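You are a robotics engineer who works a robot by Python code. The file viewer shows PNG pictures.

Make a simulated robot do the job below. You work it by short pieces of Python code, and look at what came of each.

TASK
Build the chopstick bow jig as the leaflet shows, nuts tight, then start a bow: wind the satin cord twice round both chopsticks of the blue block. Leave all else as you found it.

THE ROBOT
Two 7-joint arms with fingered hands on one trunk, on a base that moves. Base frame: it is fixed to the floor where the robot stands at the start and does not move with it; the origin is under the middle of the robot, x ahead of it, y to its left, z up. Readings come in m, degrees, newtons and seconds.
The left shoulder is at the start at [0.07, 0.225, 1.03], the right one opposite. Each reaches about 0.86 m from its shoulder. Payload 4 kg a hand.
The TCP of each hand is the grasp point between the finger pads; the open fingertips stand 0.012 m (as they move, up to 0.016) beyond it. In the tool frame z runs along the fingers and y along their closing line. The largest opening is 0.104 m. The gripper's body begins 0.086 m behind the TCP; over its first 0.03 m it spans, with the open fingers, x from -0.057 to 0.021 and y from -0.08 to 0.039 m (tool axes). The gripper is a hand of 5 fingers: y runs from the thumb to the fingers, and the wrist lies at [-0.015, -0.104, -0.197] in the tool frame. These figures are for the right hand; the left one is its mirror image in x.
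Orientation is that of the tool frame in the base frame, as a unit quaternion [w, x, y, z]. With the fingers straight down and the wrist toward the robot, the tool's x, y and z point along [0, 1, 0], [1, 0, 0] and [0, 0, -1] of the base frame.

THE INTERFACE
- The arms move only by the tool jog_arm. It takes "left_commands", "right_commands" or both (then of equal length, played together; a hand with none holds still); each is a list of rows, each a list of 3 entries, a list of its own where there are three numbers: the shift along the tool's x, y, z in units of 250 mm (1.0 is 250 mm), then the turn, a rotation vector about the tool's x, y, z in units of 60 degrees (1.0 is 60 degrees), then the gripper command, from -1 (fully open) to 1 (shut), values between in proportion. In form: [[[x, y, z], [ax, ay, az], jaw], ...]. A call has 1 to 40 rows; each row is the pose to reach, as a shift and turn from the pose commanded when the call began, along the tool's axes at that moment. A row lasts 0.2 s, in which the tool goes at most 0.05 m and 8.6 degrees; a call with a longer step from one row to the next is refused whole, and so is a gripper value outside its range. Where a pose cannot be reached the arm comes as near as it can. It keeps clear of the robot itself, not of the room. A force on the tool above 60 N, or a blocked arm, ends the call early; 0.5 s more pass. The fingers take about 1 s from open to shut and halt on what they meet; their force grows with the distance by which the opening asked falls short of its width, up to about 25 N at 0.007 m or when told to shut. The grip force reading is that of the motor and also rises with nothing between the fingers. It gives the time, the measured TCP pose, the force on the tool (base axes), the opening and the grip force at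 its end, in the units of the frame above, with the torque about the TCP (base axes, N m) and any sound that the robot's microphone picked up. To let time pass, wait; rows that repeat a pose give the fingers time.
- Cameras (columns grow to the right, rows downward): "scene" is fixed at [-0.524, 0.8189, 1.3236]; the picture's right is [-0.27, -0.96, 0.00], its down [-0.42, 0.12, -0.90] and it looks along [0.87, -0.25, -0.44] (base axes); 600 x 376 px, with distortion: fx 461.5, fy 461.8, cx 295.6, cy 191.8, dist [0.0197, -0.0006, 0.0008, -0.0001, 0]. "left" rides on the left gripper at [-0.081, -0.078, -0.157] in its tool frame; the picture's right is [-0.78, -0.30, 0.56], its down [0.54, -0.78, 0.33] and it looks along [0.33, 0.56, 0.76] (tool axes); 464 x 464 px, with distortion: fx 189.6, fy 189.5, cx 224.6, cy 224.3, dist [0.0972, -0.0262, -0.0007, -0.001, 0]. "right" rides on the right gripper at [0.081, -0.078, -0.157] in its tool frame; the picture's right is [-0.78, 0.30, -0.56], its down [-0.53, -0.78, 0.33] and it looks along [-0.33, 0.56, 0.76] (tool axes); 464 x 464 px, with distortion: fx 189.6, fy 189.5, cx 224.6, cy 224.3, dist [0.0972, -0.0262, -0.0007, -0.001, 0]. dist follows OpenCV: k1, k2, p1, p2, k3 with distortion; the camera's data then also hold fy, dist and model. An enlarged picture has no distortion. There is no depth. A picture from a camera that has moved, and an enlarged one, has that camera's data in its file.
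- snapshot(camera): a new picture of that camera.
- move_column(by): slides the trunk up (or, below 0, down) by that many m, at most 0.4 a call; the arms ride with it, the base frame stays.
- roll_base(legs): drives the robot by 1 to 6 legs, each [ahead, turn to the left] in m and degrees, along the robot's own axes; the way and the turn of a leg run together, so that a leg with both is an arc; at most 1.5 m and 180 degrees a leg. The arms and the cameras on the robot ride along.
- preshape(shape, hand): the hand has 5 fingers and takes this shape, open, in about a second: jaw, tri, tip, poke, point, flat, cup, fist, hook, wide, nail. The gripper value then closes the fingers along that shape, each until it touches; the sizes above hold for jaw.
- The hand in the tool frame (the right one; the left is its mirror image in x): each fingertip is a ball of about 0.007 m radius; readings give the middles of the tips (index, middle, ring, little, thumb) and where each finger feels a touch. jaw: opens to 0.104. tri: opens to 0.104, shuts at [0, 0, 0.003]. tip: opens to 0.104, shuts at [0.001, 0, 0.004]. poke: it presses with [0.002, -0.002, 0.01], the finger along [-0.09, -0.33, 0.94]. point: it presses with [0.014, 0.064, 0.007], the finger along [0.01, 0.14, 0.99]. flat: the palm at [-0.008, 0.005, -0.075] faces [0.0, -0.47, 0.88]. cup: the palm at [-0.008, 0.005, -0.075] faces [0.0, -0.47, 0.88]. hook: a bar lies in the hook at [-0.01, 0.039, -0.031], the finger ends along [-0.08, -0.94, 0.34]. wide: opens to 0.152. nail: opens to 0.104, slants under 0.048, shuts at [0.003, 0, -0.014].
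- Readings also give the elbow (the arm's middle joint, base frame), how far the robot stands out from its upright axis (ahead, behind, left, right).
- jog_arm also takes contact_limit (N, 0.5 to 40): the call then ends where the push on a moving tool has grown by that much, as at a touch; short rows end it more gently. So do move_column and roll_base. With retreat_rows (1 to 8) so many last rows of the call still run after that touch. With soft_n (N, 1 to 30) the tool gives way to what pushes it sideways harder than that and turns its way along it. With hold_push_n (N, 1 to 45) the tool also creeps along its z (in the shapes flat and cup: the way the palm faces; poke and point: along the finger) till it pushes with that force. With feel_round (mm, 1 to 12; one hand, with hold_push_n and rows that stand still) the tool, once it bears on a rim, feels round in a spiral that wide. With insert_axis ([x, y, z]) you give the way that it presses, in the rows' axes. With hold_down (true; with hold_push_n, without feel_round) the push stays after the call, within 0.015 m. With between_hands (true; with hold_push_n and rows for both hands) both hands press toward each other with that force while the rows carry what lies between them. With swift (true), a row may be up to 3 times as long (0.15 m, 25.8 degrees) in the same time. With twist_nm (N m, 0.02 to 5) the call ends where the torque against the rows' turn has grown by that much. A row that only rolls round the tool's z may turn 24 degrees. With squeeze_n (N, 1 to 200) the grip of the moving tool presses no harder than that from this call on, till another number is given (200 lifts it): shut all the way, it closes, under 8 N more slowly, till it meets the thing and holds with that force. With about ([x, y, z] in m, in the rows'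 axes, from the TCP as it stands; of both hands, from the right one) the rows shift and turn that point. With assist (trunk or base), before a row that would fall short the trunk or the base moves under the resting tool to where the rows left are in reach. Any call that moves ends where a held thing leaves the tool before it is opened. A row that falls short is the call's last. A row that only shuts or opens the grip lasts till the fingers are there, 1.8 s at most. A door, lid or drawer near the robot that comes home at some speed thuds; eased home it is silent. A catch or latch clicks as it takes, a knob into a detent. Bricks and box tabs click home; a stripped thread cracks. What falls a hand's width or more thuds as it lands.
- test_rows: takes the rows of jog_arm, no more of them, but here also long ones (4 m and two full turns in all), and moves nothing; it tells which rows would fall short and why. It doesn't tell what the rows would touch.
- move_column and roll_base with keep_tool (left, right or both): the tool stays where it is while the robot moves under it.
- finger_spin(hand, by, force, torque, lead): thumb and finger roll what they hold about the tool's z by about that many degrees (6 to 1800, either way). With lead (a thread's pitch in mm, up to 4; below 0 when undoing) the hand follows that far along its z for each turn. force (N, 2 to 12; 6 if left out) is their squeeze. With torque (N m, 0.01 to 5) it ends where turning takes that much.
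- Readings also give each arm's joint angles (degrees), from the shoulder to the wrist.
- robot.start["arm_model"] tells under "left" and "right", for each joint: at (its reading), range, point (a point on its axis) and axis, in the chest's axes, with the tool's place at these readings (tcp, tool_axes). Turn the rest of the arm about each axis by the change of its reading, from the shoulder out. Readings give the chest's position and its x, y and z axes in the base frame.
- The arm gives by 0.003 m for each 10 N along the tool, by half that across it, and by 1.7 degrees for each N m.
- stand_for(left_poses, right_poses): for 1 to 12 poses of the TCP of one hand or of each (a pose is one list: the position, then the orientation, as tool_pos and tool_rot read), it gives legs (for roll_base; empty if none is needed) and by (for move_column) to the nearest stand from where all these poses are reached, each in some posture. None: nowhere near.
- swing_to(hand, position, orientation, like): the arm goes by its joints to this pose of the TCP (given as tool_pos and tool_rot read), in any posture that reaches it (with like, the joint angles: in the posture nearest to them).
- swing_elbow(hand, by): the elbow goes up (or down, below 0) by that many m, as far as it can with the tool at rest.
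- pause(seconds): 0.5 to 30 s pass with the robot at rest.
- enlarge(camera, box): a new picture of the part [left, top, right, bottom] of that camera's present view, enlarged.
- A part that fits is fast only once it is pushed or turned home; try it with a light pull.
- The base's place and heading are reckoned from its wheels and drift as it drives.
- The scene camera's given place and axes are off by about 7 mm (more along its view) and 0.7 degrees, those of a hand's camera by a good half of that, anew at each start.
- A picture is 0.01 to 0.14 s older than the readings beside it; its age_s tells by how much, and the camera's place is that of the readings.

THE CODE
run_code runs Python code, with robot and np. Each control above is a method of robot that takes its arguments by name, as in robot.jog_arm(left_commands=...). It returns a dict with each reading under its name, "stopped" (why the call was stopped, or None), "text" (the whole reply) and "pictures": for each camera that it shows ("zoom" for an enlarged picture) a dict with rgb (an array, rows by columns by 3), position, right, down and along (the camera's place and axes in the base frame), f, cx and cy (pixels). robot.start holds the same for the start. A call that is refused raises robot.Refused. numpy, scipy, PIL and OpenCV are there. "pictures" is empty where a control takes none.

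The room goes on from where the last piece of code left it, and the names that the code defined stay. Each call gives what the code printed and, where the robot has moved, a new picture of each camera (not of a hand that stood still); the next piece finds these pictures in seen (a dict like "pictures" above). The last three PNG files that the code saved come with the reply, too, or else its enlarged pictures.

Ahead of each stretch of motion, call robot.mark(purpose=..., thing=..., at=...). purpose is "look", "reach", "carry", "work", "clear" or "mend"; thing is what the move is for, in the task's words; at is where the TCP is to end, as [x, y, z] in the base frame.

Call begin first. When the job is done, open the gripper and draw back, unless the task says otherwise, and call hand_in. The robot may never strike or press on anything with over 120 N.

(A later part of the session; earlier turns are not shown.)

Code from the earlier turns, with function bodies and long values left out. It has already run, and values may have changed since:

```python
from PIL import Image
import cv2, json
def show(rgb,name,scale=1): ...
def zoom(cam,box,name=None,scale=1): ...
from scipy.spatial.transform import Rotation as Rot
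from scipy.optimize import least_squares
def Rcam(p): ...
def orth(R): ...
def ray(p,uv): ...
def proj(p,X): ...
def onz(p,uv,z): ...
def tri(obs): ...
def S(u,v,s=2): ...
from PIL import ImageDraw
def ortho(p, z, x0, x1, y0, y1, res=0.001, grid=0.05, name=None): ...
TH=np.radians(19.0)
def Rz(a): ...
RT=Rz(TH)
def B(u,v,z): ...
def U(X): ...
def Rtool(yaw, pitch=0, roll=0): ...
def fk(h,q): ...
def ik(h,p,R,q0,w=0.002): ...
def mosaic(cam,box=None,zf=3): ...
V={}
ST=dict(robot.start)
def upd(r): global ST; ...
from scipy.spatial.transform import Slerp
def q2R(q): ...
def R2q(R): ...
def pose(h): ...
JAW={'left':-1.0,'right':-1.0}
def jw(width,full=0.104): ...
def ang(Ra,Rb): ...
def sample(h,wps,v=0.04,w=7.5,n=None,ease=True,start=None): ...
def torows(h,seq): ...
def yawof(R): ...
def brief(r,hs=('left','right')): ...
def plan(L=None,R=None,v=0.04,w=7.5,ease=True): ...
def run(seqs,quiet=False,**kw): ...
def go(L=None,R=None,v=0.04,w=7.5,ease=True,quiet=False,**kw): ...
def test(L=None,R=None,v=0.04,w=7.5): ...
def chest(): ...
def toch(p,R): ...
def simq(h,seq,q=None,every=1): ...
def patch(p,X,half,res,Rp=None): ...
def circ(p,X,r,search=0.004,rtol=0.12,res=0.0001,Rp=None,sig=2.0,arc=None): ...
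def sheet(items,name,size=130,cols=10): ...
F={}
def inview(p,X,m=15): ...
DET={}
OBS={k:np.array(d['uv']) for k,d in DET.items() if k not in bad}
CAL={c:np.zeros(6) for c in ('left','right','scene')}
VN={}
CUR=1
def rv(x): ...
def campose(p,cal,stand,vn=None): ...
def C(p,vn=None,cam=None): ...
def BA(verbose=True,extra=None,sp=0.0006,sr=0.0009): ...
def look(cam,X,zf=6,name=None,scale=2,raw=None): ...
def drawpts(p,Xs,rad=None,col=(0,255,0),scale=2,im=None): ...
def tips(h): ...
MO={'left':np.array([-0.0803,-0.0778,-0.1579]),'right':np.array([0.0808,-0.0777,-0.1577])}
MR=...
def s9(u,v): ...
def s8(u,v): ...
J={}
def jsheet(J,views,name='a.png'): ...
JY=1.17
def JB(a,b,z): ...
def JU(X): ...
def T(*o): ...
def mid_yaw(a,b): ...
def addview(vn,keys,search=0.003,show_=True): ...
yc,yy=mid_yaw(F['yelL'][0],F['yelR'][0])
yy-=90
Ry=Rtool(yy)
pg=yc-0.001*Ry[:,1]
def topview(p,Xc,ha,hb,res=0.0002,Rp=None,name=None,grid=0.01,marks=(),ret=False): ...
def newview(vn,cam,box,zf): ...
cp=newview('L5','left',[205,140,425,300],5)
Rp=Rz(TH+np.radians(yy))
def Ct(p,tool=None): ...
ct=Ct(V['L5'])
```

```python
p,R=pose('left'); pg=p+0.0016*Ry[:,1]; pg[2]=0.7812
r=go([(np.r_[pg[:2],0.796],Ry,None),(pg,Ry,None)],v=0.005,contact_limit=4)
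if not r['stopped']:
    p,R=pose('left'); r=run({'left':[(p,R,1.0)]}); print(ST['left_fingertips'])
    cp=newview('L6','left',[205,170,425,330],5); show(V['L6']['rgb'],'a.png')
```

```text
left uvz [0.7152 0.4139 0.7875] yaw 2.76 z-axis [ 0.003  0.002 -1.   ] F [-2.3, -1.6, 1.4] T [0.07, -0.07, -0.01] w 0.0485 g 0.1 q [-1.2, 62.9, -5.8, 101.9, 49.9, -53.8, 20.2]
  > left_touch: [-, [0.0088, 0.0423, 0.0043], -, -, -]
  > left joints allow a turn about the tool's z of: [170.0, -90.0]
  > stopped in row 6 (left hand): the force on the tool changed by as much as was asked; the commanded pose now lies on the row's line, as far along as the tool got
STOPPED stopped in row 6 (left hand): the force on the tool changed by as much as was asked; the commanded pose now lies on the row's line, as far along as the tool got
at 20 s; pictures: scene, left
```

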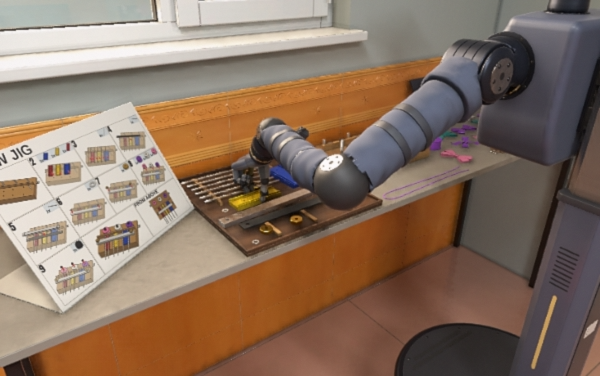

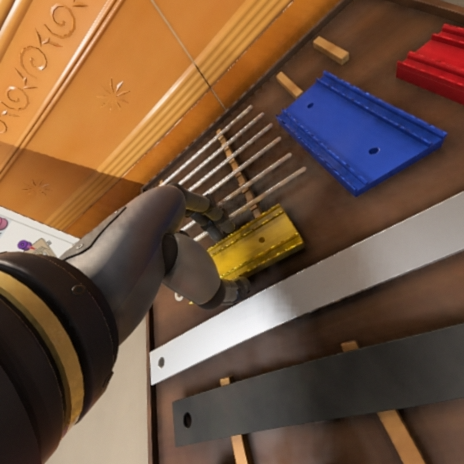

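```python
p,R=pose('left'); pg=p-0.0035*Ry[:,1]; pg[2]=0.7818
pm=p-0.002*Ry[:,1]+[0,0,-0.002]
r=go([(pm,Ry,None),(pg,Ry,None)],v=0.003,contact_limit=6)
if not r['stopped']:
    p,R=pose('left'); r=run({'left':[(p,R,1.0)]}); print(ST['left_fingertips'])
cp=newview('L6','left',[205,170,425,330],5); show(V['L6']['rgb'],'a.png')
z=look('right',pose('left')[0],6,'b.png',2)
```

```text
left uvz [0.7119 0.414  0.786 ] yaw 2.86 z-axis [ 0.011  0.006 -1.   ] F [-2.3, -2.2, 6.0] T [0.15, -0.25, 0.03] w 0.0497 g 0.1 q [-2.5, 62.9, -5.2, 102.4, 49.3, -52.9, 20.7]
  > left_touch: [-, [0.0088, 0.0441, 0.0024], -, -, -]
  > left joints allow a turn about the tool's z of: [170.0, -90.0]
left uvz [0.7124 0.4152 0.7845] yaw 2.86 z-axis [ 0.009  0.004 -1.   ] F [-1.5, -0.2, 5.8] T [0.11, -0.17, 0.01] w 0.0405 g 24.8 q [-2.3, 62.8, -5.4, 102.1, 49.3, -52.9, 20.5]
  > left_mean force: [-1.52, -0.23, 5.04]
  > left_touch: [[-0.0091, 0.0231, 0.0037], [0.0083, 0.023, 0.0036], -, -, [-0.0002, -0.0226, 0.0027]]
  > right_mean force: [-0.03, -0.16, -0.2]
  > left joints allow a turn about the tool's z of: [170.0, -90.0]
[[-0.0089, 0.0281, 0.0049], [0.008, 0.0265, 0.0036], [0.0243, -0.007, -0.0579], [0.0357, -0.008, -0.0633], [0.0006, -0.028, 0.0033]]
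at 22 s; pictures: scene, left, a.png, b.png
```

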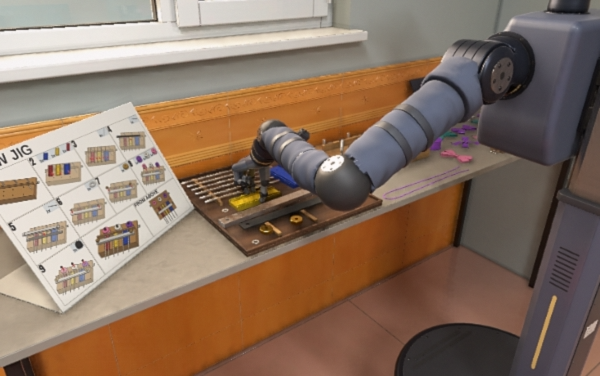

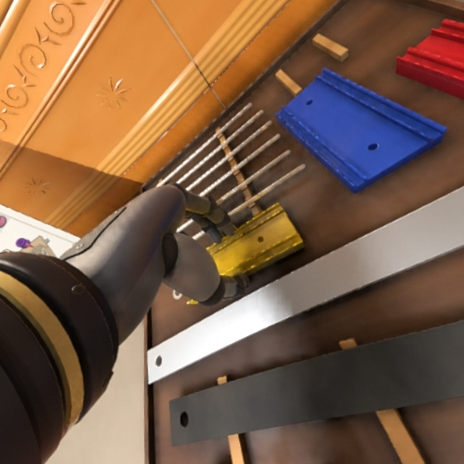

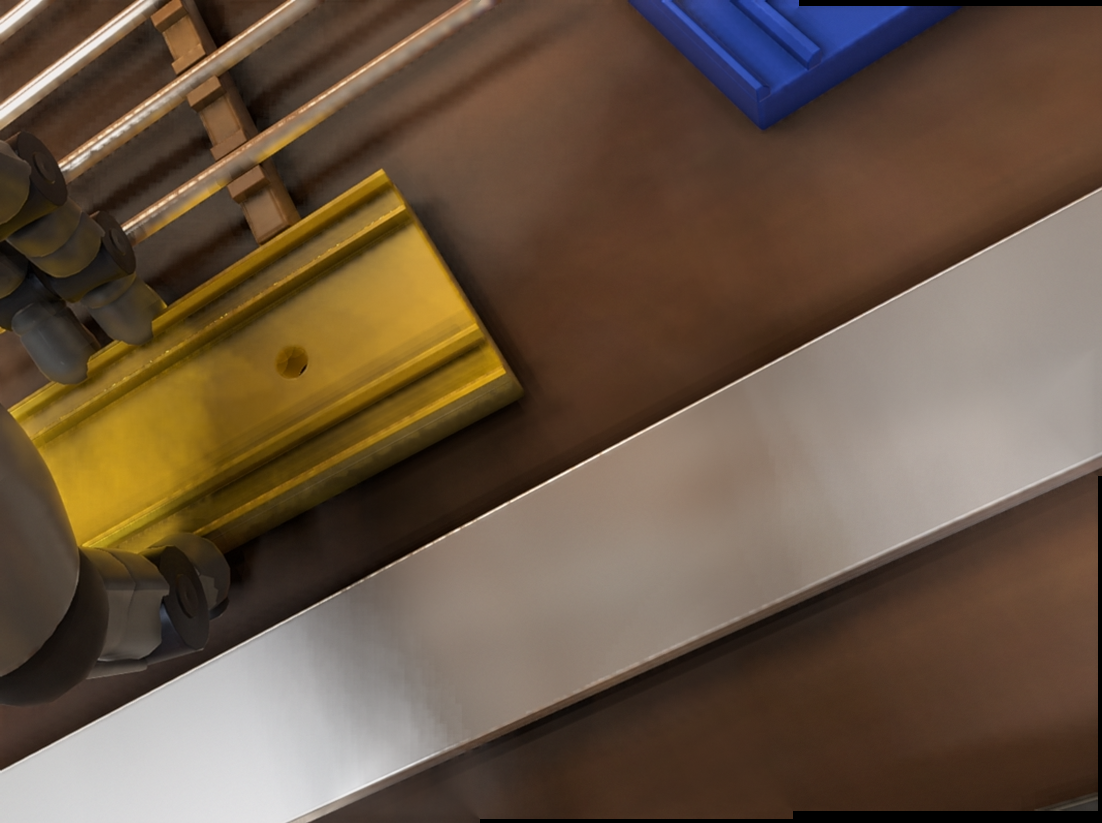

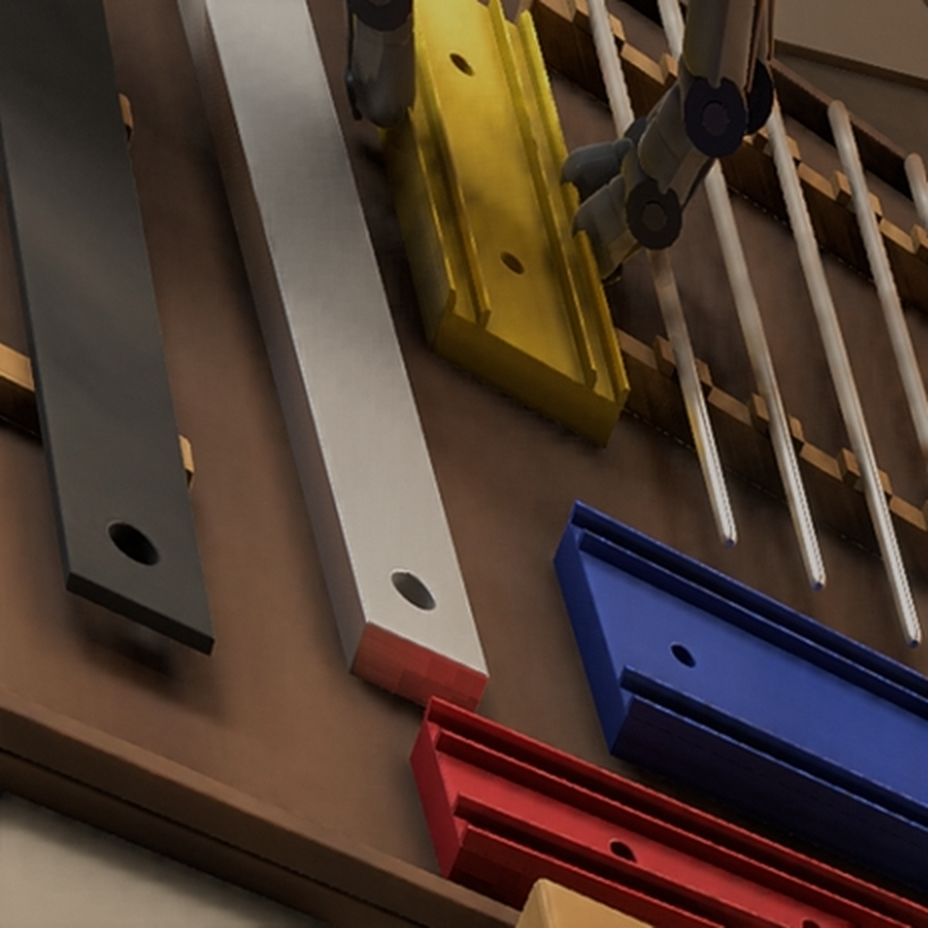

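```python
def sample(h,wps,v=0.04,w=7.5,n=None,ease=True,start=None):
    p0,Ra=start if start is not None else pose(h); P=[p0];Rs=[Ra];J_=[JAW[h]];T_=[0.]
    for wp in wps:
        p,R,j=wp[:3]; vv=wp[3] if len(wp)>3 else v
        p=P[-1] if p is None else np.array(p,float); R=Rs[-1] if R is None else R; j=J_[-1] if j is None else j
        T_.append(T_[-1]+max(np.linalg.norm(p-P[-1])/vv,ang(Rs[-1],R)/w,1e-3)); P.append(p);Rs.append(R);J_.append(j)
    T_=np.array(T_); P=np.array(P); sl=Slerp(T_,Rot.from_matrix(Rs)); Tt=T_[-1]
    e=1.2 if (ease and Tt>2.5) else 0.     # moving average over e rows rounds corners and eases both ends
    N=max(int(np.ceil(Tt+e-1e-6)),1) if n is None else n
    out=[]
    for t in (np.arange(1,N+1)/N*(Tt+e)):
        ts=np.clip(t-np.linspace(0,e,7),0,Tt)
        out.append((np.array([np.interp(ts,T_,P[:,i]).mean() for i in range(3)]),sl(ts).mean().as_matrix(),float(np.interp(ts,T_,J_).mean())))
    return out
RJ90=Rtool(JY-90)
p,R=pose('left'); hov=JB(-0.007,0.012,0.846)
wl=[(p+[0,0,0.03],R,None,0.015),(B(0.72,0.36,0.875),Rtool(-15),None),(B(0.735,0.17,0.905),Rtool(-70),None),(JB(-0.012,0.04,0.895),RJ90,None),(JB(-0.009,0.012,0.87),RJ90,None,0.025),(hov,RJ90,None,0.015)]
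test(wl)
robot.mark(purpose='carry',thing='yellow block',at=list(JB(-0.007,0.012,0.8255)))
r=go(wl); print(ST['left_fingertips'])
cp=newview('L7','left',[150,100,425,330],5); show(V['L7']['rgb'],'a.png')
z=look('right',pose('left')[0],5,'b.png',2); z2=look('scene',pose('left')[0],6,'c.png',2)
```

```text
21 rows: every row is in reach
left fingertips at the last pose, as now bent (base frame): [[0.711, 0.177, 0.843], [0.728, 0.183, 0.844], [0.732, 0.221, 0.904], [0.742, 0.226, 0.91], [0.701, 0.232, 0.843]]
left uvz [ 0.7392 -0.0361  0.8475] yaw -88.60 z-axis [-0.009 -0.003 -1.   ] F [-0.5, -0.2, -0.6] T [0.03, -0.02, 0.01] w 0.0358 g 25.0 q [49.4, 18.0, -47.3, 86.6, 72.1, -81.2, -39.8]
  > left_touch: [[-0.0093, 0.0234, 0.0039], [0.0092, 0.0227, 0.0044], -, -, [0.001, -0.0232, 0.0034]]
  > left joints allow a turn about the tool's z of: [130.0, -120.0]
[[-0.0089, 0.0281, 0.0049], [0.0081, 0.0278, 0.0035], [0.0249, -0.0035, -0.066], [0.0365, -0.0045, -0.0696], [0.0006, -0.028, 0.0033]]
at 27 s; pictures: scene, left, a.png, b.png, c.png
```

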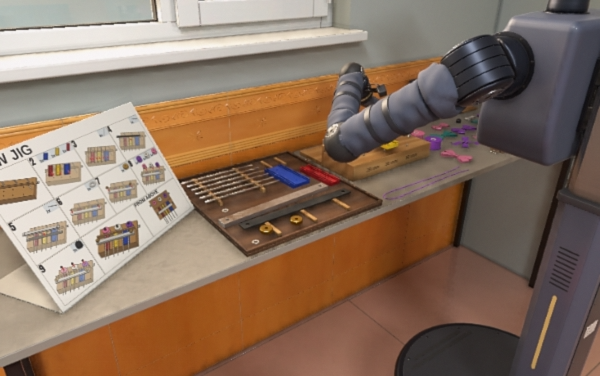

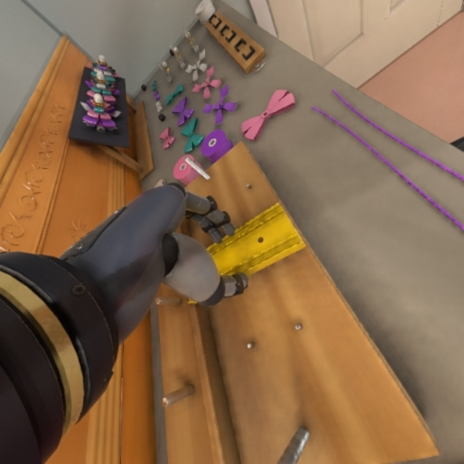

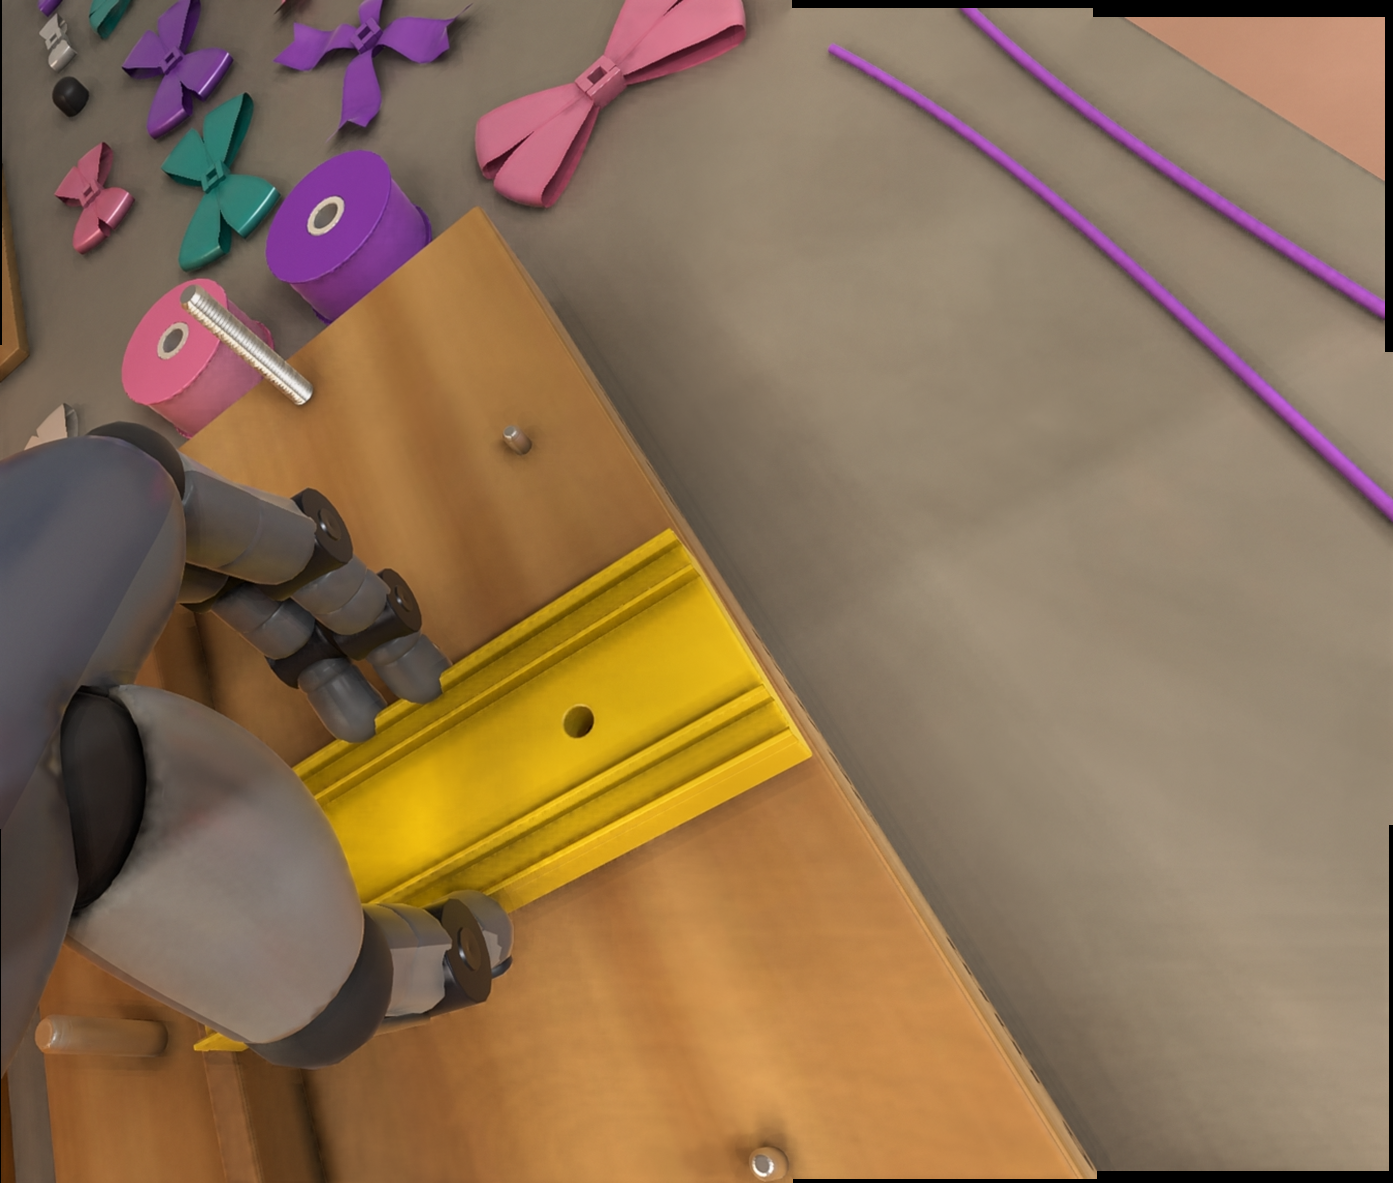

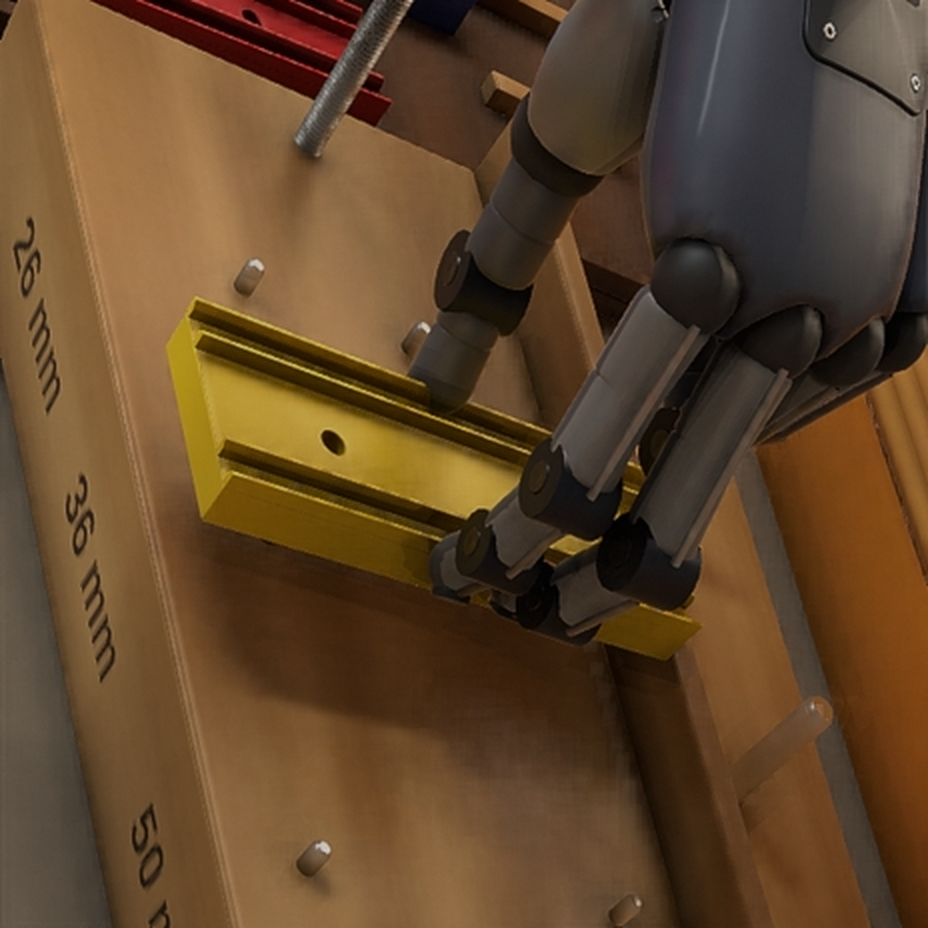

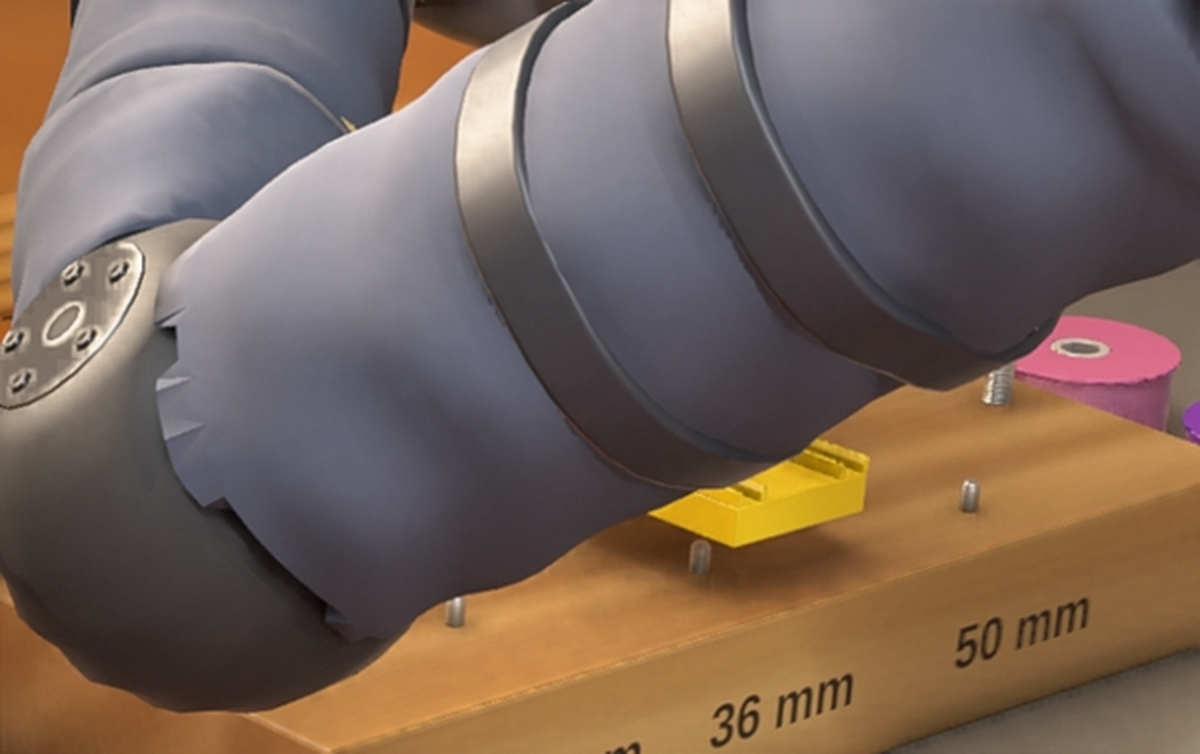

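```python
for k,X in J.items():
    if k not in F: F[k]=[X+np.array([0,0,0.0008 if k[0]=='p' else 0.0015]),0.0015 if k[0]=='p' else 0.003]
F['studL'][1]=0.003; F['pink'][1]=F['purple'][1]=0.0084
cp=newview('L7b','left',[140,110,340,450],6)
cr=newview('R4','right',[170,70,290,270],6)
items=[]
for vn in ('L7b','R4','R2','R1','L2'):
    c_=C(V[vn],vn)
    for k in list(J)+['purple','pink']:
        if inview(c_,F[k][0]):
            d=circ(c_,F[k][0],F[k][1],search=0.002 if k!='pink' else 0.006,res=0.00005 if k[0]=='p' and k[1].isupper() else 0.0001,rtol=0.15); DET[(k,vn)]=d; items.append(('%s %s %.1f'%(k,vn,d['r']*1e3),d['vis']))
sheet(items,'a.png',size=150,cols=10)
```

```text
at 27 s; pictures: a.png
```

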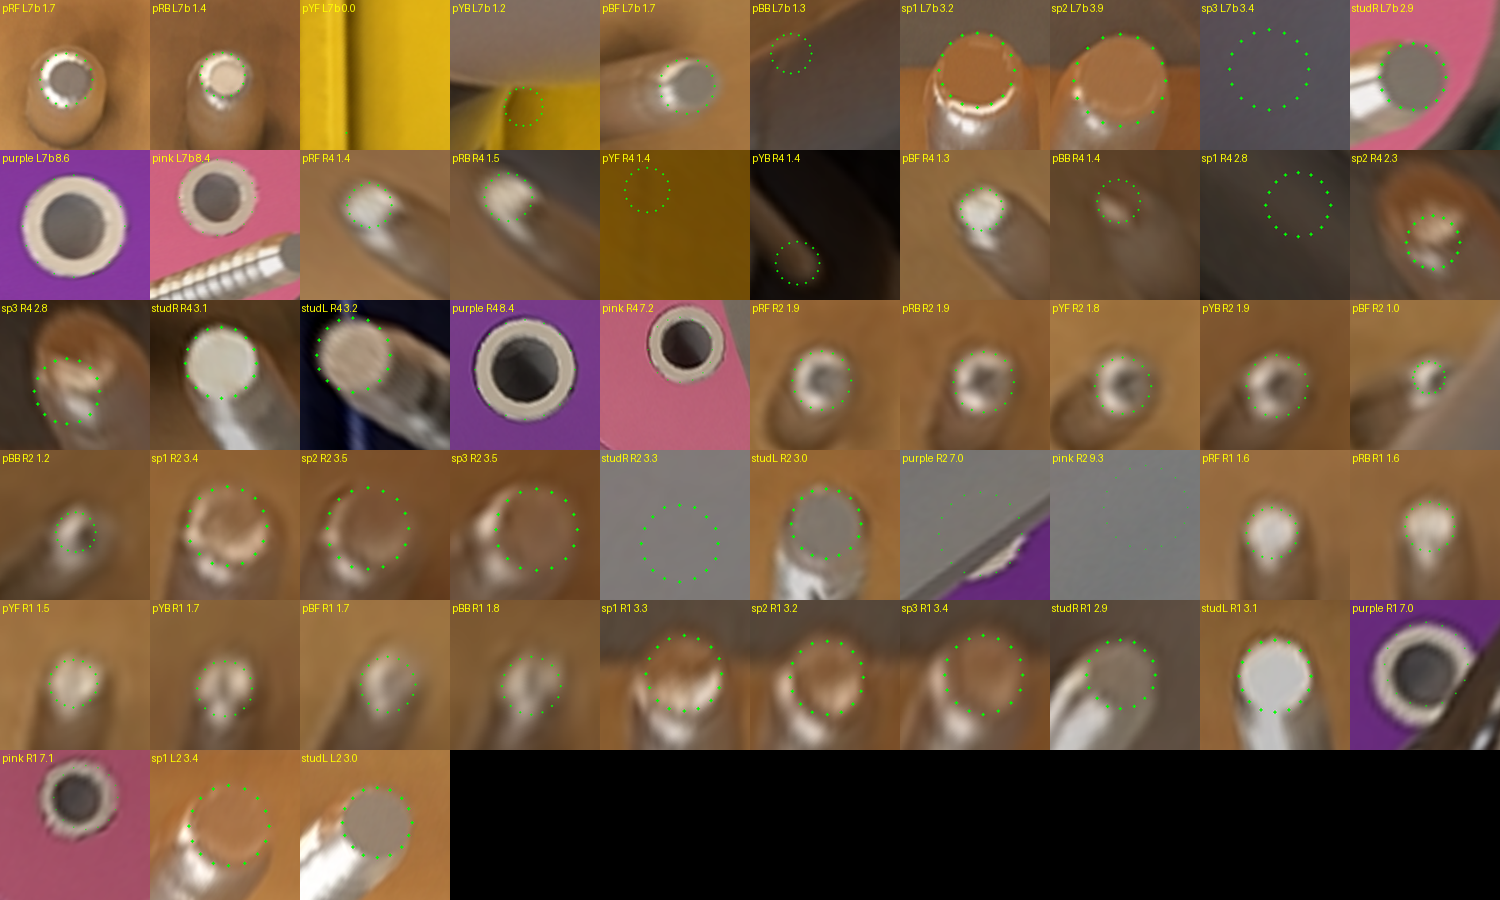

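```python
good={'L7b':['pRF','pRB','pBF','sp1','sp2','studR','purple','pink'],'R4':['pRF','pRB','pBF','pBB','studR','studL','purple','pink'],'R2':['pRF','pRB','pYF','pYB','pBB','sp1','sp2','sp3','studL'],'R1':['pRF','pRB','pYF','pYB','pBF','pBB','sp1','sp2','sp3','studR','studL'],'L2':['sp1','studL']}
for vn,ks in good.items():
    for k in ks: OBS[(k,vn)]=np.array(DET[(k,vn)]['uv'])
F['pink'][0]=DET[('pink','R4')]['X']
addview('R4',['blueB','blueF','barR'],show_=False)
BA(verbose=False); print({c:(np.round(np.degrees(CAL[c][:3]),2),np.round(CAL[c][3:]*1e3,1)) for c in CAL})
a,b=F['studL'][0],F['studR'][0]; JO=(a+b)/2; JO[2]=0; JY=mid_yaw(a,b)[1]-90; RJ=Rz(TH+np.radians(JY)); print(U(JO),JY)
for k in list(J)+['purple','pink']: print(k,JU(F[k][0]))
def fitbody(obs,x0,dims=None,prior=None):
    """obs: (cam,uv,body point); x0=(pos,R)"""
    def f(x):
        R=x0[1]@rv(x[3:6]); out=[]
        for c_,uv,pb in obs:
            X=x0[0]+x[:3]+R@np.array(pb); out+=list((proj(c_,X)[0]-uv)*((X-c_['position'])@c_['along'])/c_['f']/0.0003)
        if prior is not None: out+=list(x/np.array(prior))
        return np.array(out)
    s=least_squares(f,np.zeros(6),x_scale=0.001); print('res mm',np.round(s.fun[:2*len(obs)]*0.3,2))
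    return x0[0]+s.x[:3],x0[1]@rv(s.x[3:6])
def same(p,vn):
    q=dict(p); c_=C(V[vn],vn)
    for k in ('position','right','down','along'): q[k]=c_[k]
    return q
cl=same(V['L7'],'L7b'); crr=same(z,'R4'); cs=C(z2)
Lh,Wh=0.0675,0.023
X,e=tri([(cl,(578,721)),(crr,S(333,441))]); print(JU(X),e)
for nm,a_,b_ in [('FLbot',(811,755),S(167,347)),('FLtop',(792,730),S(196,297)),('FRtop',(669,529),S(232,473))]: print(nm,JU(tri([(cl,a_),(crr,b_)])[0]))
obs=[(cl,(578,721),(-.035,0,.010)),(cl,(669,529),(-Lh,-Wh,.014)),(cl,(811,755),(-Lh,Wh,0)),(cl,(193,1049),(Lh,Wh,.014)),
(crr,S(333,441),(-.035,0,.010)),(crr,S(196,297),(-Lh,Wh,.014)),(crr,S(167,347),(-Lh,Wh,0)),(crr,S(202,518),(-Lh,-Wh,0)),(crr,S(232,473),(-Lh,-Wh,.014)),(crr,S(701,625),(Lh,-Wh,.014)),(crr,S(668,660),(Lh,-Wh,0))]
pb,Rb=fitbody(obs,(JB(-0.007,0.012,0.83),RJ)); print(JU(pb),np.degrees(Rot.from_matrix(RJ.T@Rb).as_rotvec()))
```

```text
{'left': (array([-0.16,  0.12, -0.43]), array([-2.7,  3.9, -3.1])), 'right': (array([-0.26,  0.47, -0.  ]), array([-0.2,  0.7,  2.6])), 'scene': (array([-0.64,  0.09, -0.23]), array([-3.3, -4.3, -2.6]))}
[ 0.7467 -0.048   0.    ] 1.1961189605518143
pRF [-0.0323  0.088   0.8176]
pRB [0.0179 0.0882 0.8176]
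pYF [-0.0429  0.0125  0.8185]
pYB [0.0273 0.0122 0.8179]
pBF [-0.0525 -0.0778  0.8175]
pBB [ 0.0379 -0.0778  0.8178]
sp1 [0.1353 0.1049 0.8159]
sp2 [ 0.1354 -0.0003  0.8153]
sp3 [ 0.1336 -0.1047  0.8175]
studR [-0.     -0.148   0.8619]
studL [0.    0.148 0.862]
purple [-0.0252 -0.245   0.7898]
pink [ 0.0536 -0.2484  0.79  ]
[-0.0424  0.0123  0.8409] [np.float64(0.00020442519037253988), np.float64(0.00020442519037255861)]
FLbot [-0.0743  0.0352  0.831 ]
FLtop [-0.0746  0.035   0.8455]
FRtop [-0.0749 -0.0101  0.845 ]
res mm [ 0.12  0.06  0.33 -0.34  0.63  0.21  0.1   0.24  0.26  0.29 -0.09 -0.09 -0.2  -0.37  0.14  0.25  0.41  0.13  0.7   0.22 -0.08  0.16]
[-0.0074  0.0118  0.8303] [-0.1686  0.7163 -0.7693]
at 27 s; pictures: none, as the robot has not moved
```

```python
def carry_to(h,pb,Rb,pd,Rd):
    p,R=pose(h); D=Rd@Rb.T; return pd+D@(p-pb),D@R
BZ=0.809
p1,R1=carry_to('left',pb,Rb,JB(-0.0073,0.012,0.826),RJ); p2=p1+[0,0,BZ-0.826-0.003]
robot.mark(purpose='carry',thing='yellow block',at=list(p2))
r=go([(p1,R1,None),(p2,R1,None)],v=0.005,contact_limit=10)
print('block bottom ~',pose('left')[0][2]-p1[2]+0.826)
z=look('right',pose('left')[0],5,'b.png',2); zl=look('left',JB(-0.04,0.012,0.82),3,'a.png',2)
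```

```text
left uvz [ 0.7382 -0.038   0.8262] yaw -88.27 z-axis [ 0.005 -0.007 -1.   ] F [-1.5, 1.2, 9.5] T [0.0, -0.02, 0.05] w 0.0358 g 25.3 q [47.4, 18.1, -48.0, 86.0, 70.4, -78.4, -41.3]
  > left_touch: [[-0.0092, 0.0221, 0.0041], [0.0087, 0.0231, 0.0029], -, -, [0.0002, -0.0243, 0.0027]]
  > left joints allow a turn about the tool's z of: [130.0, -130.0]
block bottom ~ 0.8089798994679563
at 29 s; pictures: scene, left, b.png, a.png
```

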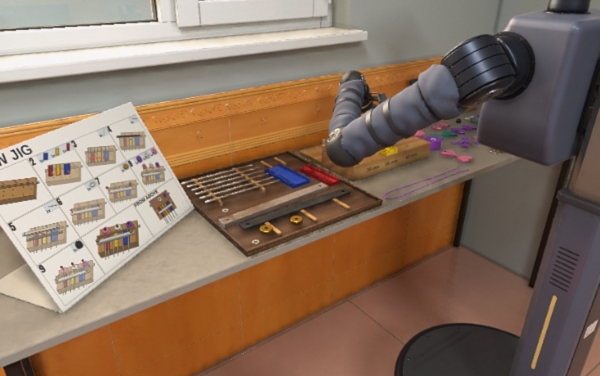

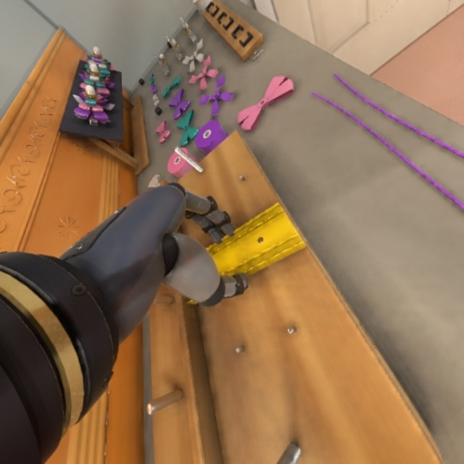

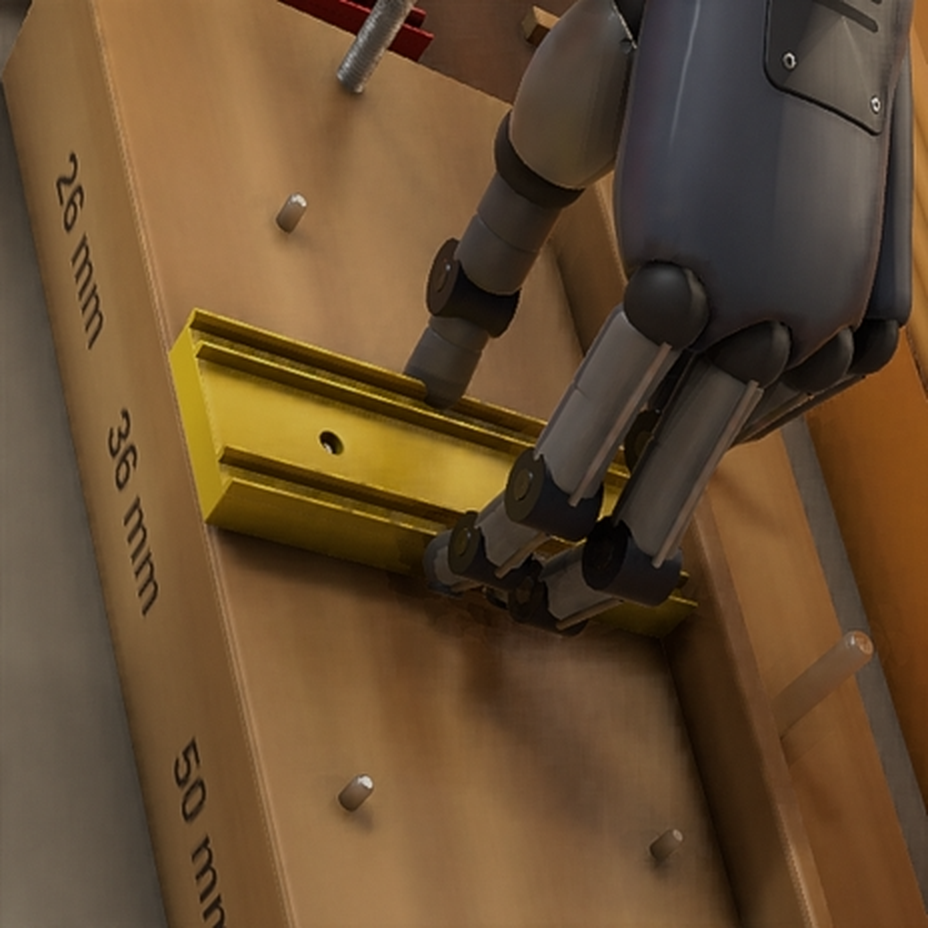

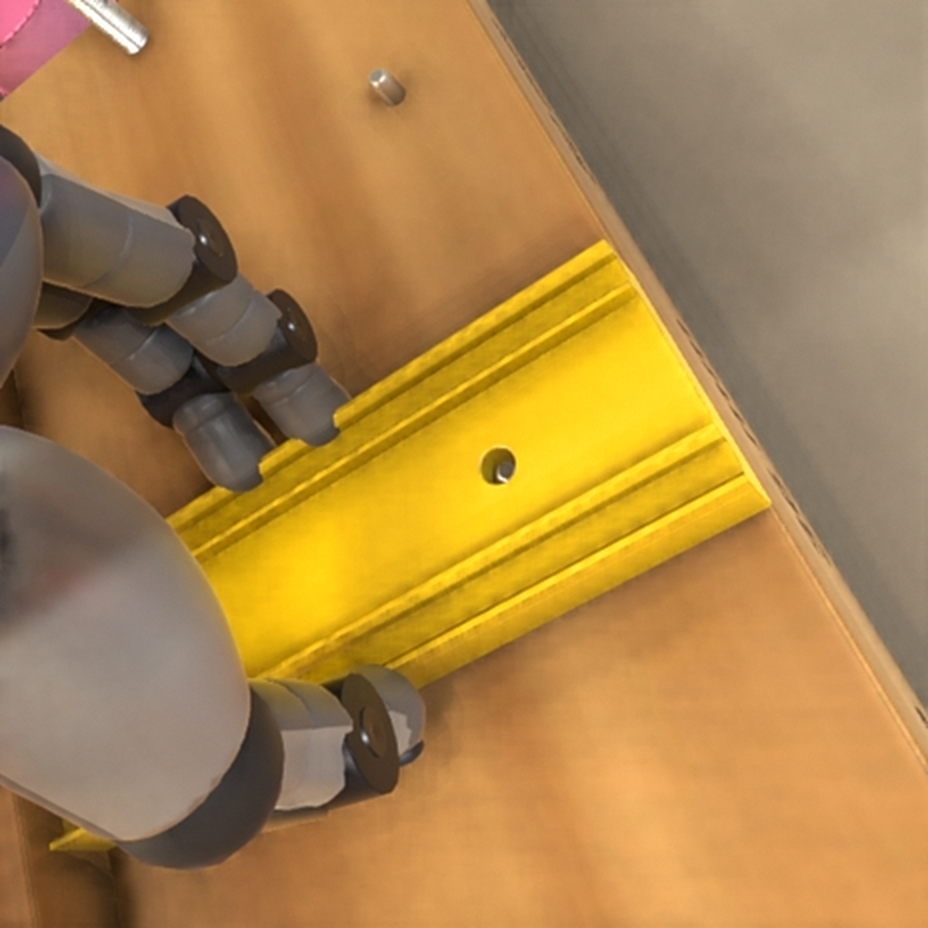

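```python
p7,R7=V['L7']['tool']
for nm,a_,b_ in [('iDIP',(400,597),S(472,548)),('iPIP',(325,523),S(540,483)),('thIP',(468,947),S(452,265))]:
    X,e=tri([(cl,a_),(crr,b_)]); print(nm,R7.T@(X-p7),np.round(e,4))
def onplane(c_,uv,p0,n):
    o,d=ray(c_,uv); return o+d*((p0-o)@n)/(d@n)
for nm,b_,x in [('iMCP',S(695,282),-0.009),('mMCP',S(780,345),0.01),('mPIP',S(622,553),0.001),('mDIP',S(535,605),0.001)]:
    print(nm,R7.T@(onplane(crr,b_,p7+R7[:,0]*x,R7[:,0])-p7))
CV={vn:C(p,vn) for vn,p in V.items()}
rc,ry=mid_yaw(F['redB'][0],F['redF'][0]); bc,by=mid_yaw(F['blueB'][0],F['blueF'][0]); print(U(rc),ry,U(bc),by)
topview(CV['R2'],np.r_[rc[:2],0.780],0.08,0.06,0.0002,Rz(TH+np.radians(ry)),'a.png')
topview(CV['L3'],np.r_[rc[:2],0.780],0.08,0.06,0.0002,Rz(TH+np.radians(ry)),'b.png')
topview(CV['L4'],np.r_[bc[:2],0.7825],0.08,0.07,0.0002,Rz(TH+np.radians(by)),'c.png')
for nm,o in {'rim far corner inner top':[('L2',(673,401)),('L4',s9(785,127)),('R2',(626,417))],'rim far corner outer top':[('L2',(678,391)),('L4',s9(793,114)),('R2',(637,419))]}.items(): X,e=T(*o); print(nm,U(X),e)
```

```text
iDIP [-0.0174  0.0354 -0.0089] [0.0004 0.0004]
iPIP [-0.019   0.0399 -0.0342] [0.0003 0.0003]
thIP [-0.0095 -0.0362 -0.0176] [0.0001 0.0001]
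iMCP [-0.009   0.0253 -0.0772]
mMCP [ 0.01    0.0345 -0.0785]
mPIP [ 0.001   0.0503 -0.0328]
mDIP [ 0.001   0.042  -0.0048]
[0.7372 0.1883 0.778 ] 5.027877052190687 [0.7859 0.2695 0.778 ] 4.877147266497548
rim far corner inner top [0.9405 0.1618 0.7748] [0.7 0.3 0.8]
rim far corner outer top [0.9457 0.1558 0.7731] [0.8 0.5 0.8]
at 29 s; pictures: a.png, b.png, c.png
```

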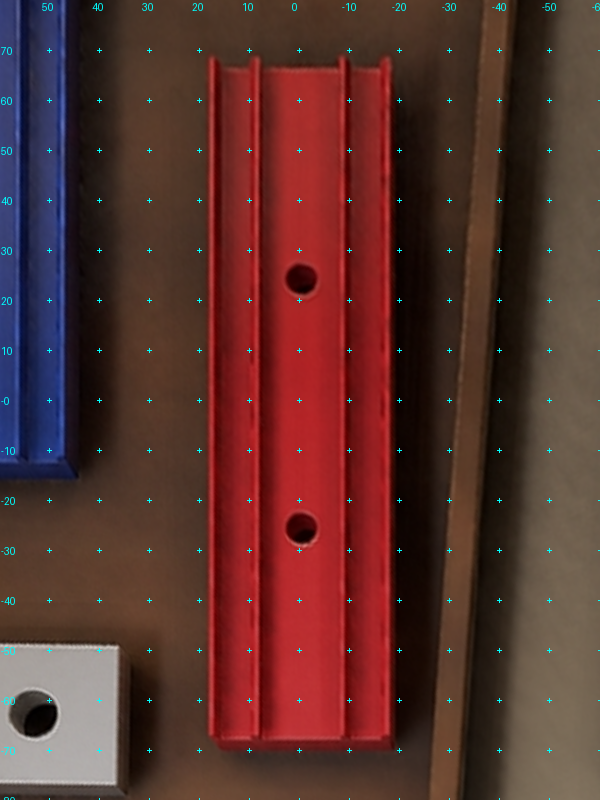

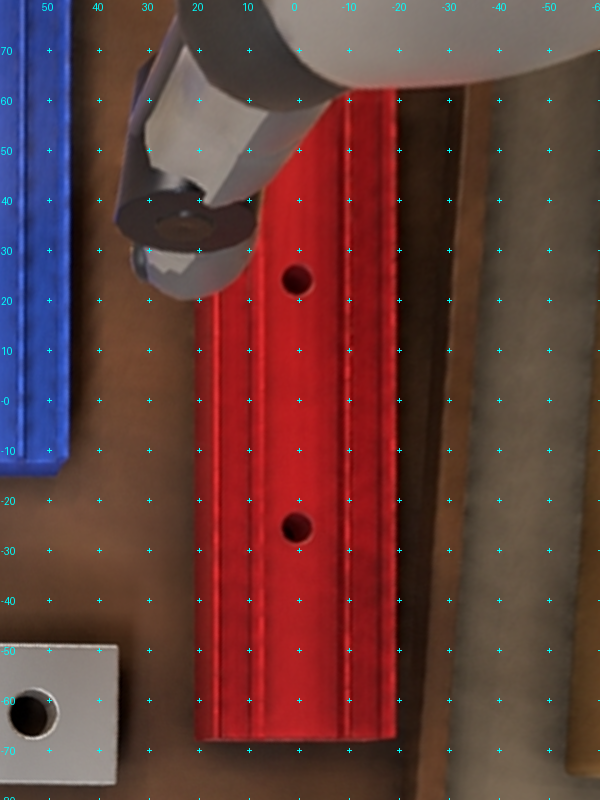

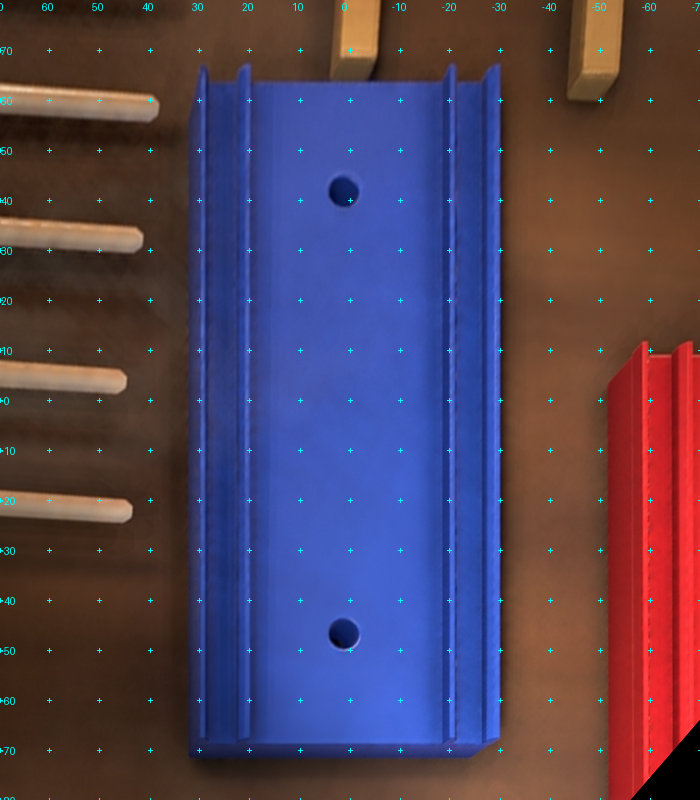

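```python
def base(h):
    p,R=pose(h); Fv=np.array(ST[h+'_ft_force']); Tv=np.array(ST[h+'_wrist_torque'])
    if np.linalg.norm(Fv)>2.5:
        f=R.T@Fv; p=p-R@(f*np.array([0.00015,0.00015,0.0003]))
    if np.linalg.norm(Tv)>0.09: R=rv(-Tv*np.radians(1.7))@R
    return p,R
def torows(h,seq):
    p0,Ra=base(h); rows=[]
    for p,R,j in seq:
        d=Ra.T@(p-p0)/0.25; a=np.degrees(Rot.from_matrix(Ra.T@R).as_rotvec())/60
        rows.append([[float(round(x,6)) for x in d],[float(round(x,6)) for x in a],float(np.clip(j,-1,1))])
    return rows
def plan(L=None,R=None,v=0.04,w=7.5,ease=True):
    hs={h:x for h,x in (('left',L),('right',R)) if x is not None}
    N=max(len(sample(h,x,v,w,ease=ease,start=base(h))) for h,x in hs.items())
    return {h:sample(h,x,v,w,N,ease,start=base(h)) for h,x in hs.items()}
def jt(w): return jw(w+0.002)     # tri shape reads 2 mm under the asked opening
def release_and(h,j,wps,v=0.04,w=7.5,**kw):
    p,R=base(h); JAW[h]=j
    return run({h:[(p,R,j)]+sample(h,wps,v,w,start=(p,R))},**kw)
def grip(h,j=1.0,**kw):
    p,R=base(h); r=run({h:[(p,R,j)]},**kw); return r
Rb_=Rtool(by-90); gB=bc-0.034*Rb_[:,0]
p,R=base('left')
robot.mark(purpose='clear',thing='yellow block',at=list(p+[0,0,0.05]))
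JAW['left']=jt(0.053)
r=release_and('left',jt(0.053),[(p+[0,0,0.03],R,None,0.02)],quiet=True) if False else None
robot.mark(purpose='reach',thing='blue block',at=list(np.r_[gB[:2],0.783]))
wl=[(p+[0,0,0.035],R,None,0.02),(JB(0,0.06,0.895),RJ90,None),(JB(0,0.19,0.895),Rb_,jt(0.065)),(np.r_[gB[:2],0.84],Rb_,None),(np.r_[gB[:2],0.80],Rb_,None,0.02)]
r=release_and('left',jt(0.053),wl); print(ST['left_fingertips'])
def holecheck(h,keys,r_=0.003,zf=5,search=0.004):
    out={}; items=[]
    for k in keys:
        X=F[k][0] if isinstance(k,str) else k
        zz=look(h,X,zf); d=circ(Ct(zz),X,r_ if not isinstance(k,str) else F[k][1],search=search); out[k if isinstance(k,str) else len(out)]=d['X']; items.append((str(k)[:6],d['vis'])); print(k,np.round(U(d['X']-X)*1e3,2),'r %.2f s %.2f'%(d['r']*1e3,d['s']))
    sheet(items,'c.png',size=160,cols=len(items)); return out
for k in ('redB','redF','blueB','blueF'): F[k][1]=0.003
o=holecheck('left',['blueF','redF','barR'])
zl=look('left',pose('left')[0],2.5,'a.png',2)
```

```text
left uvz [0.7514 0.2673 0.8002] yaw -85.23 z-axis [-0.002  0.    -1.   ] F [0.5, -0.1, -0.6] T [0.0, 0.01, -0.04] w 0.0683 g 0.0 q [38.8, 45.0, -30.5, 75.4, 88.6, -86.5, -74.3]
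  > left joints allow a turn about the tool's z of: [110.0, -200.0]
[[-0.0092, 0.0404, 0.0035], [0.0094, 0.0395, 0.0033], [0.0249, -0.007, -0.0558], [0.0363, -0.008, -0.0614], [-0.0003, -0.041, 0.0029]]
blueF [-0.62 -1.98  0.  ] r 3.02 s 1.01
redF [-0.39 -1.94  0.  ] r 2.96 s 1.01
barR [-0.33 -2.17  0.  ] r 4.70 s 1.04
at 34 s; pictures: scene, left, c.png, a.png
```

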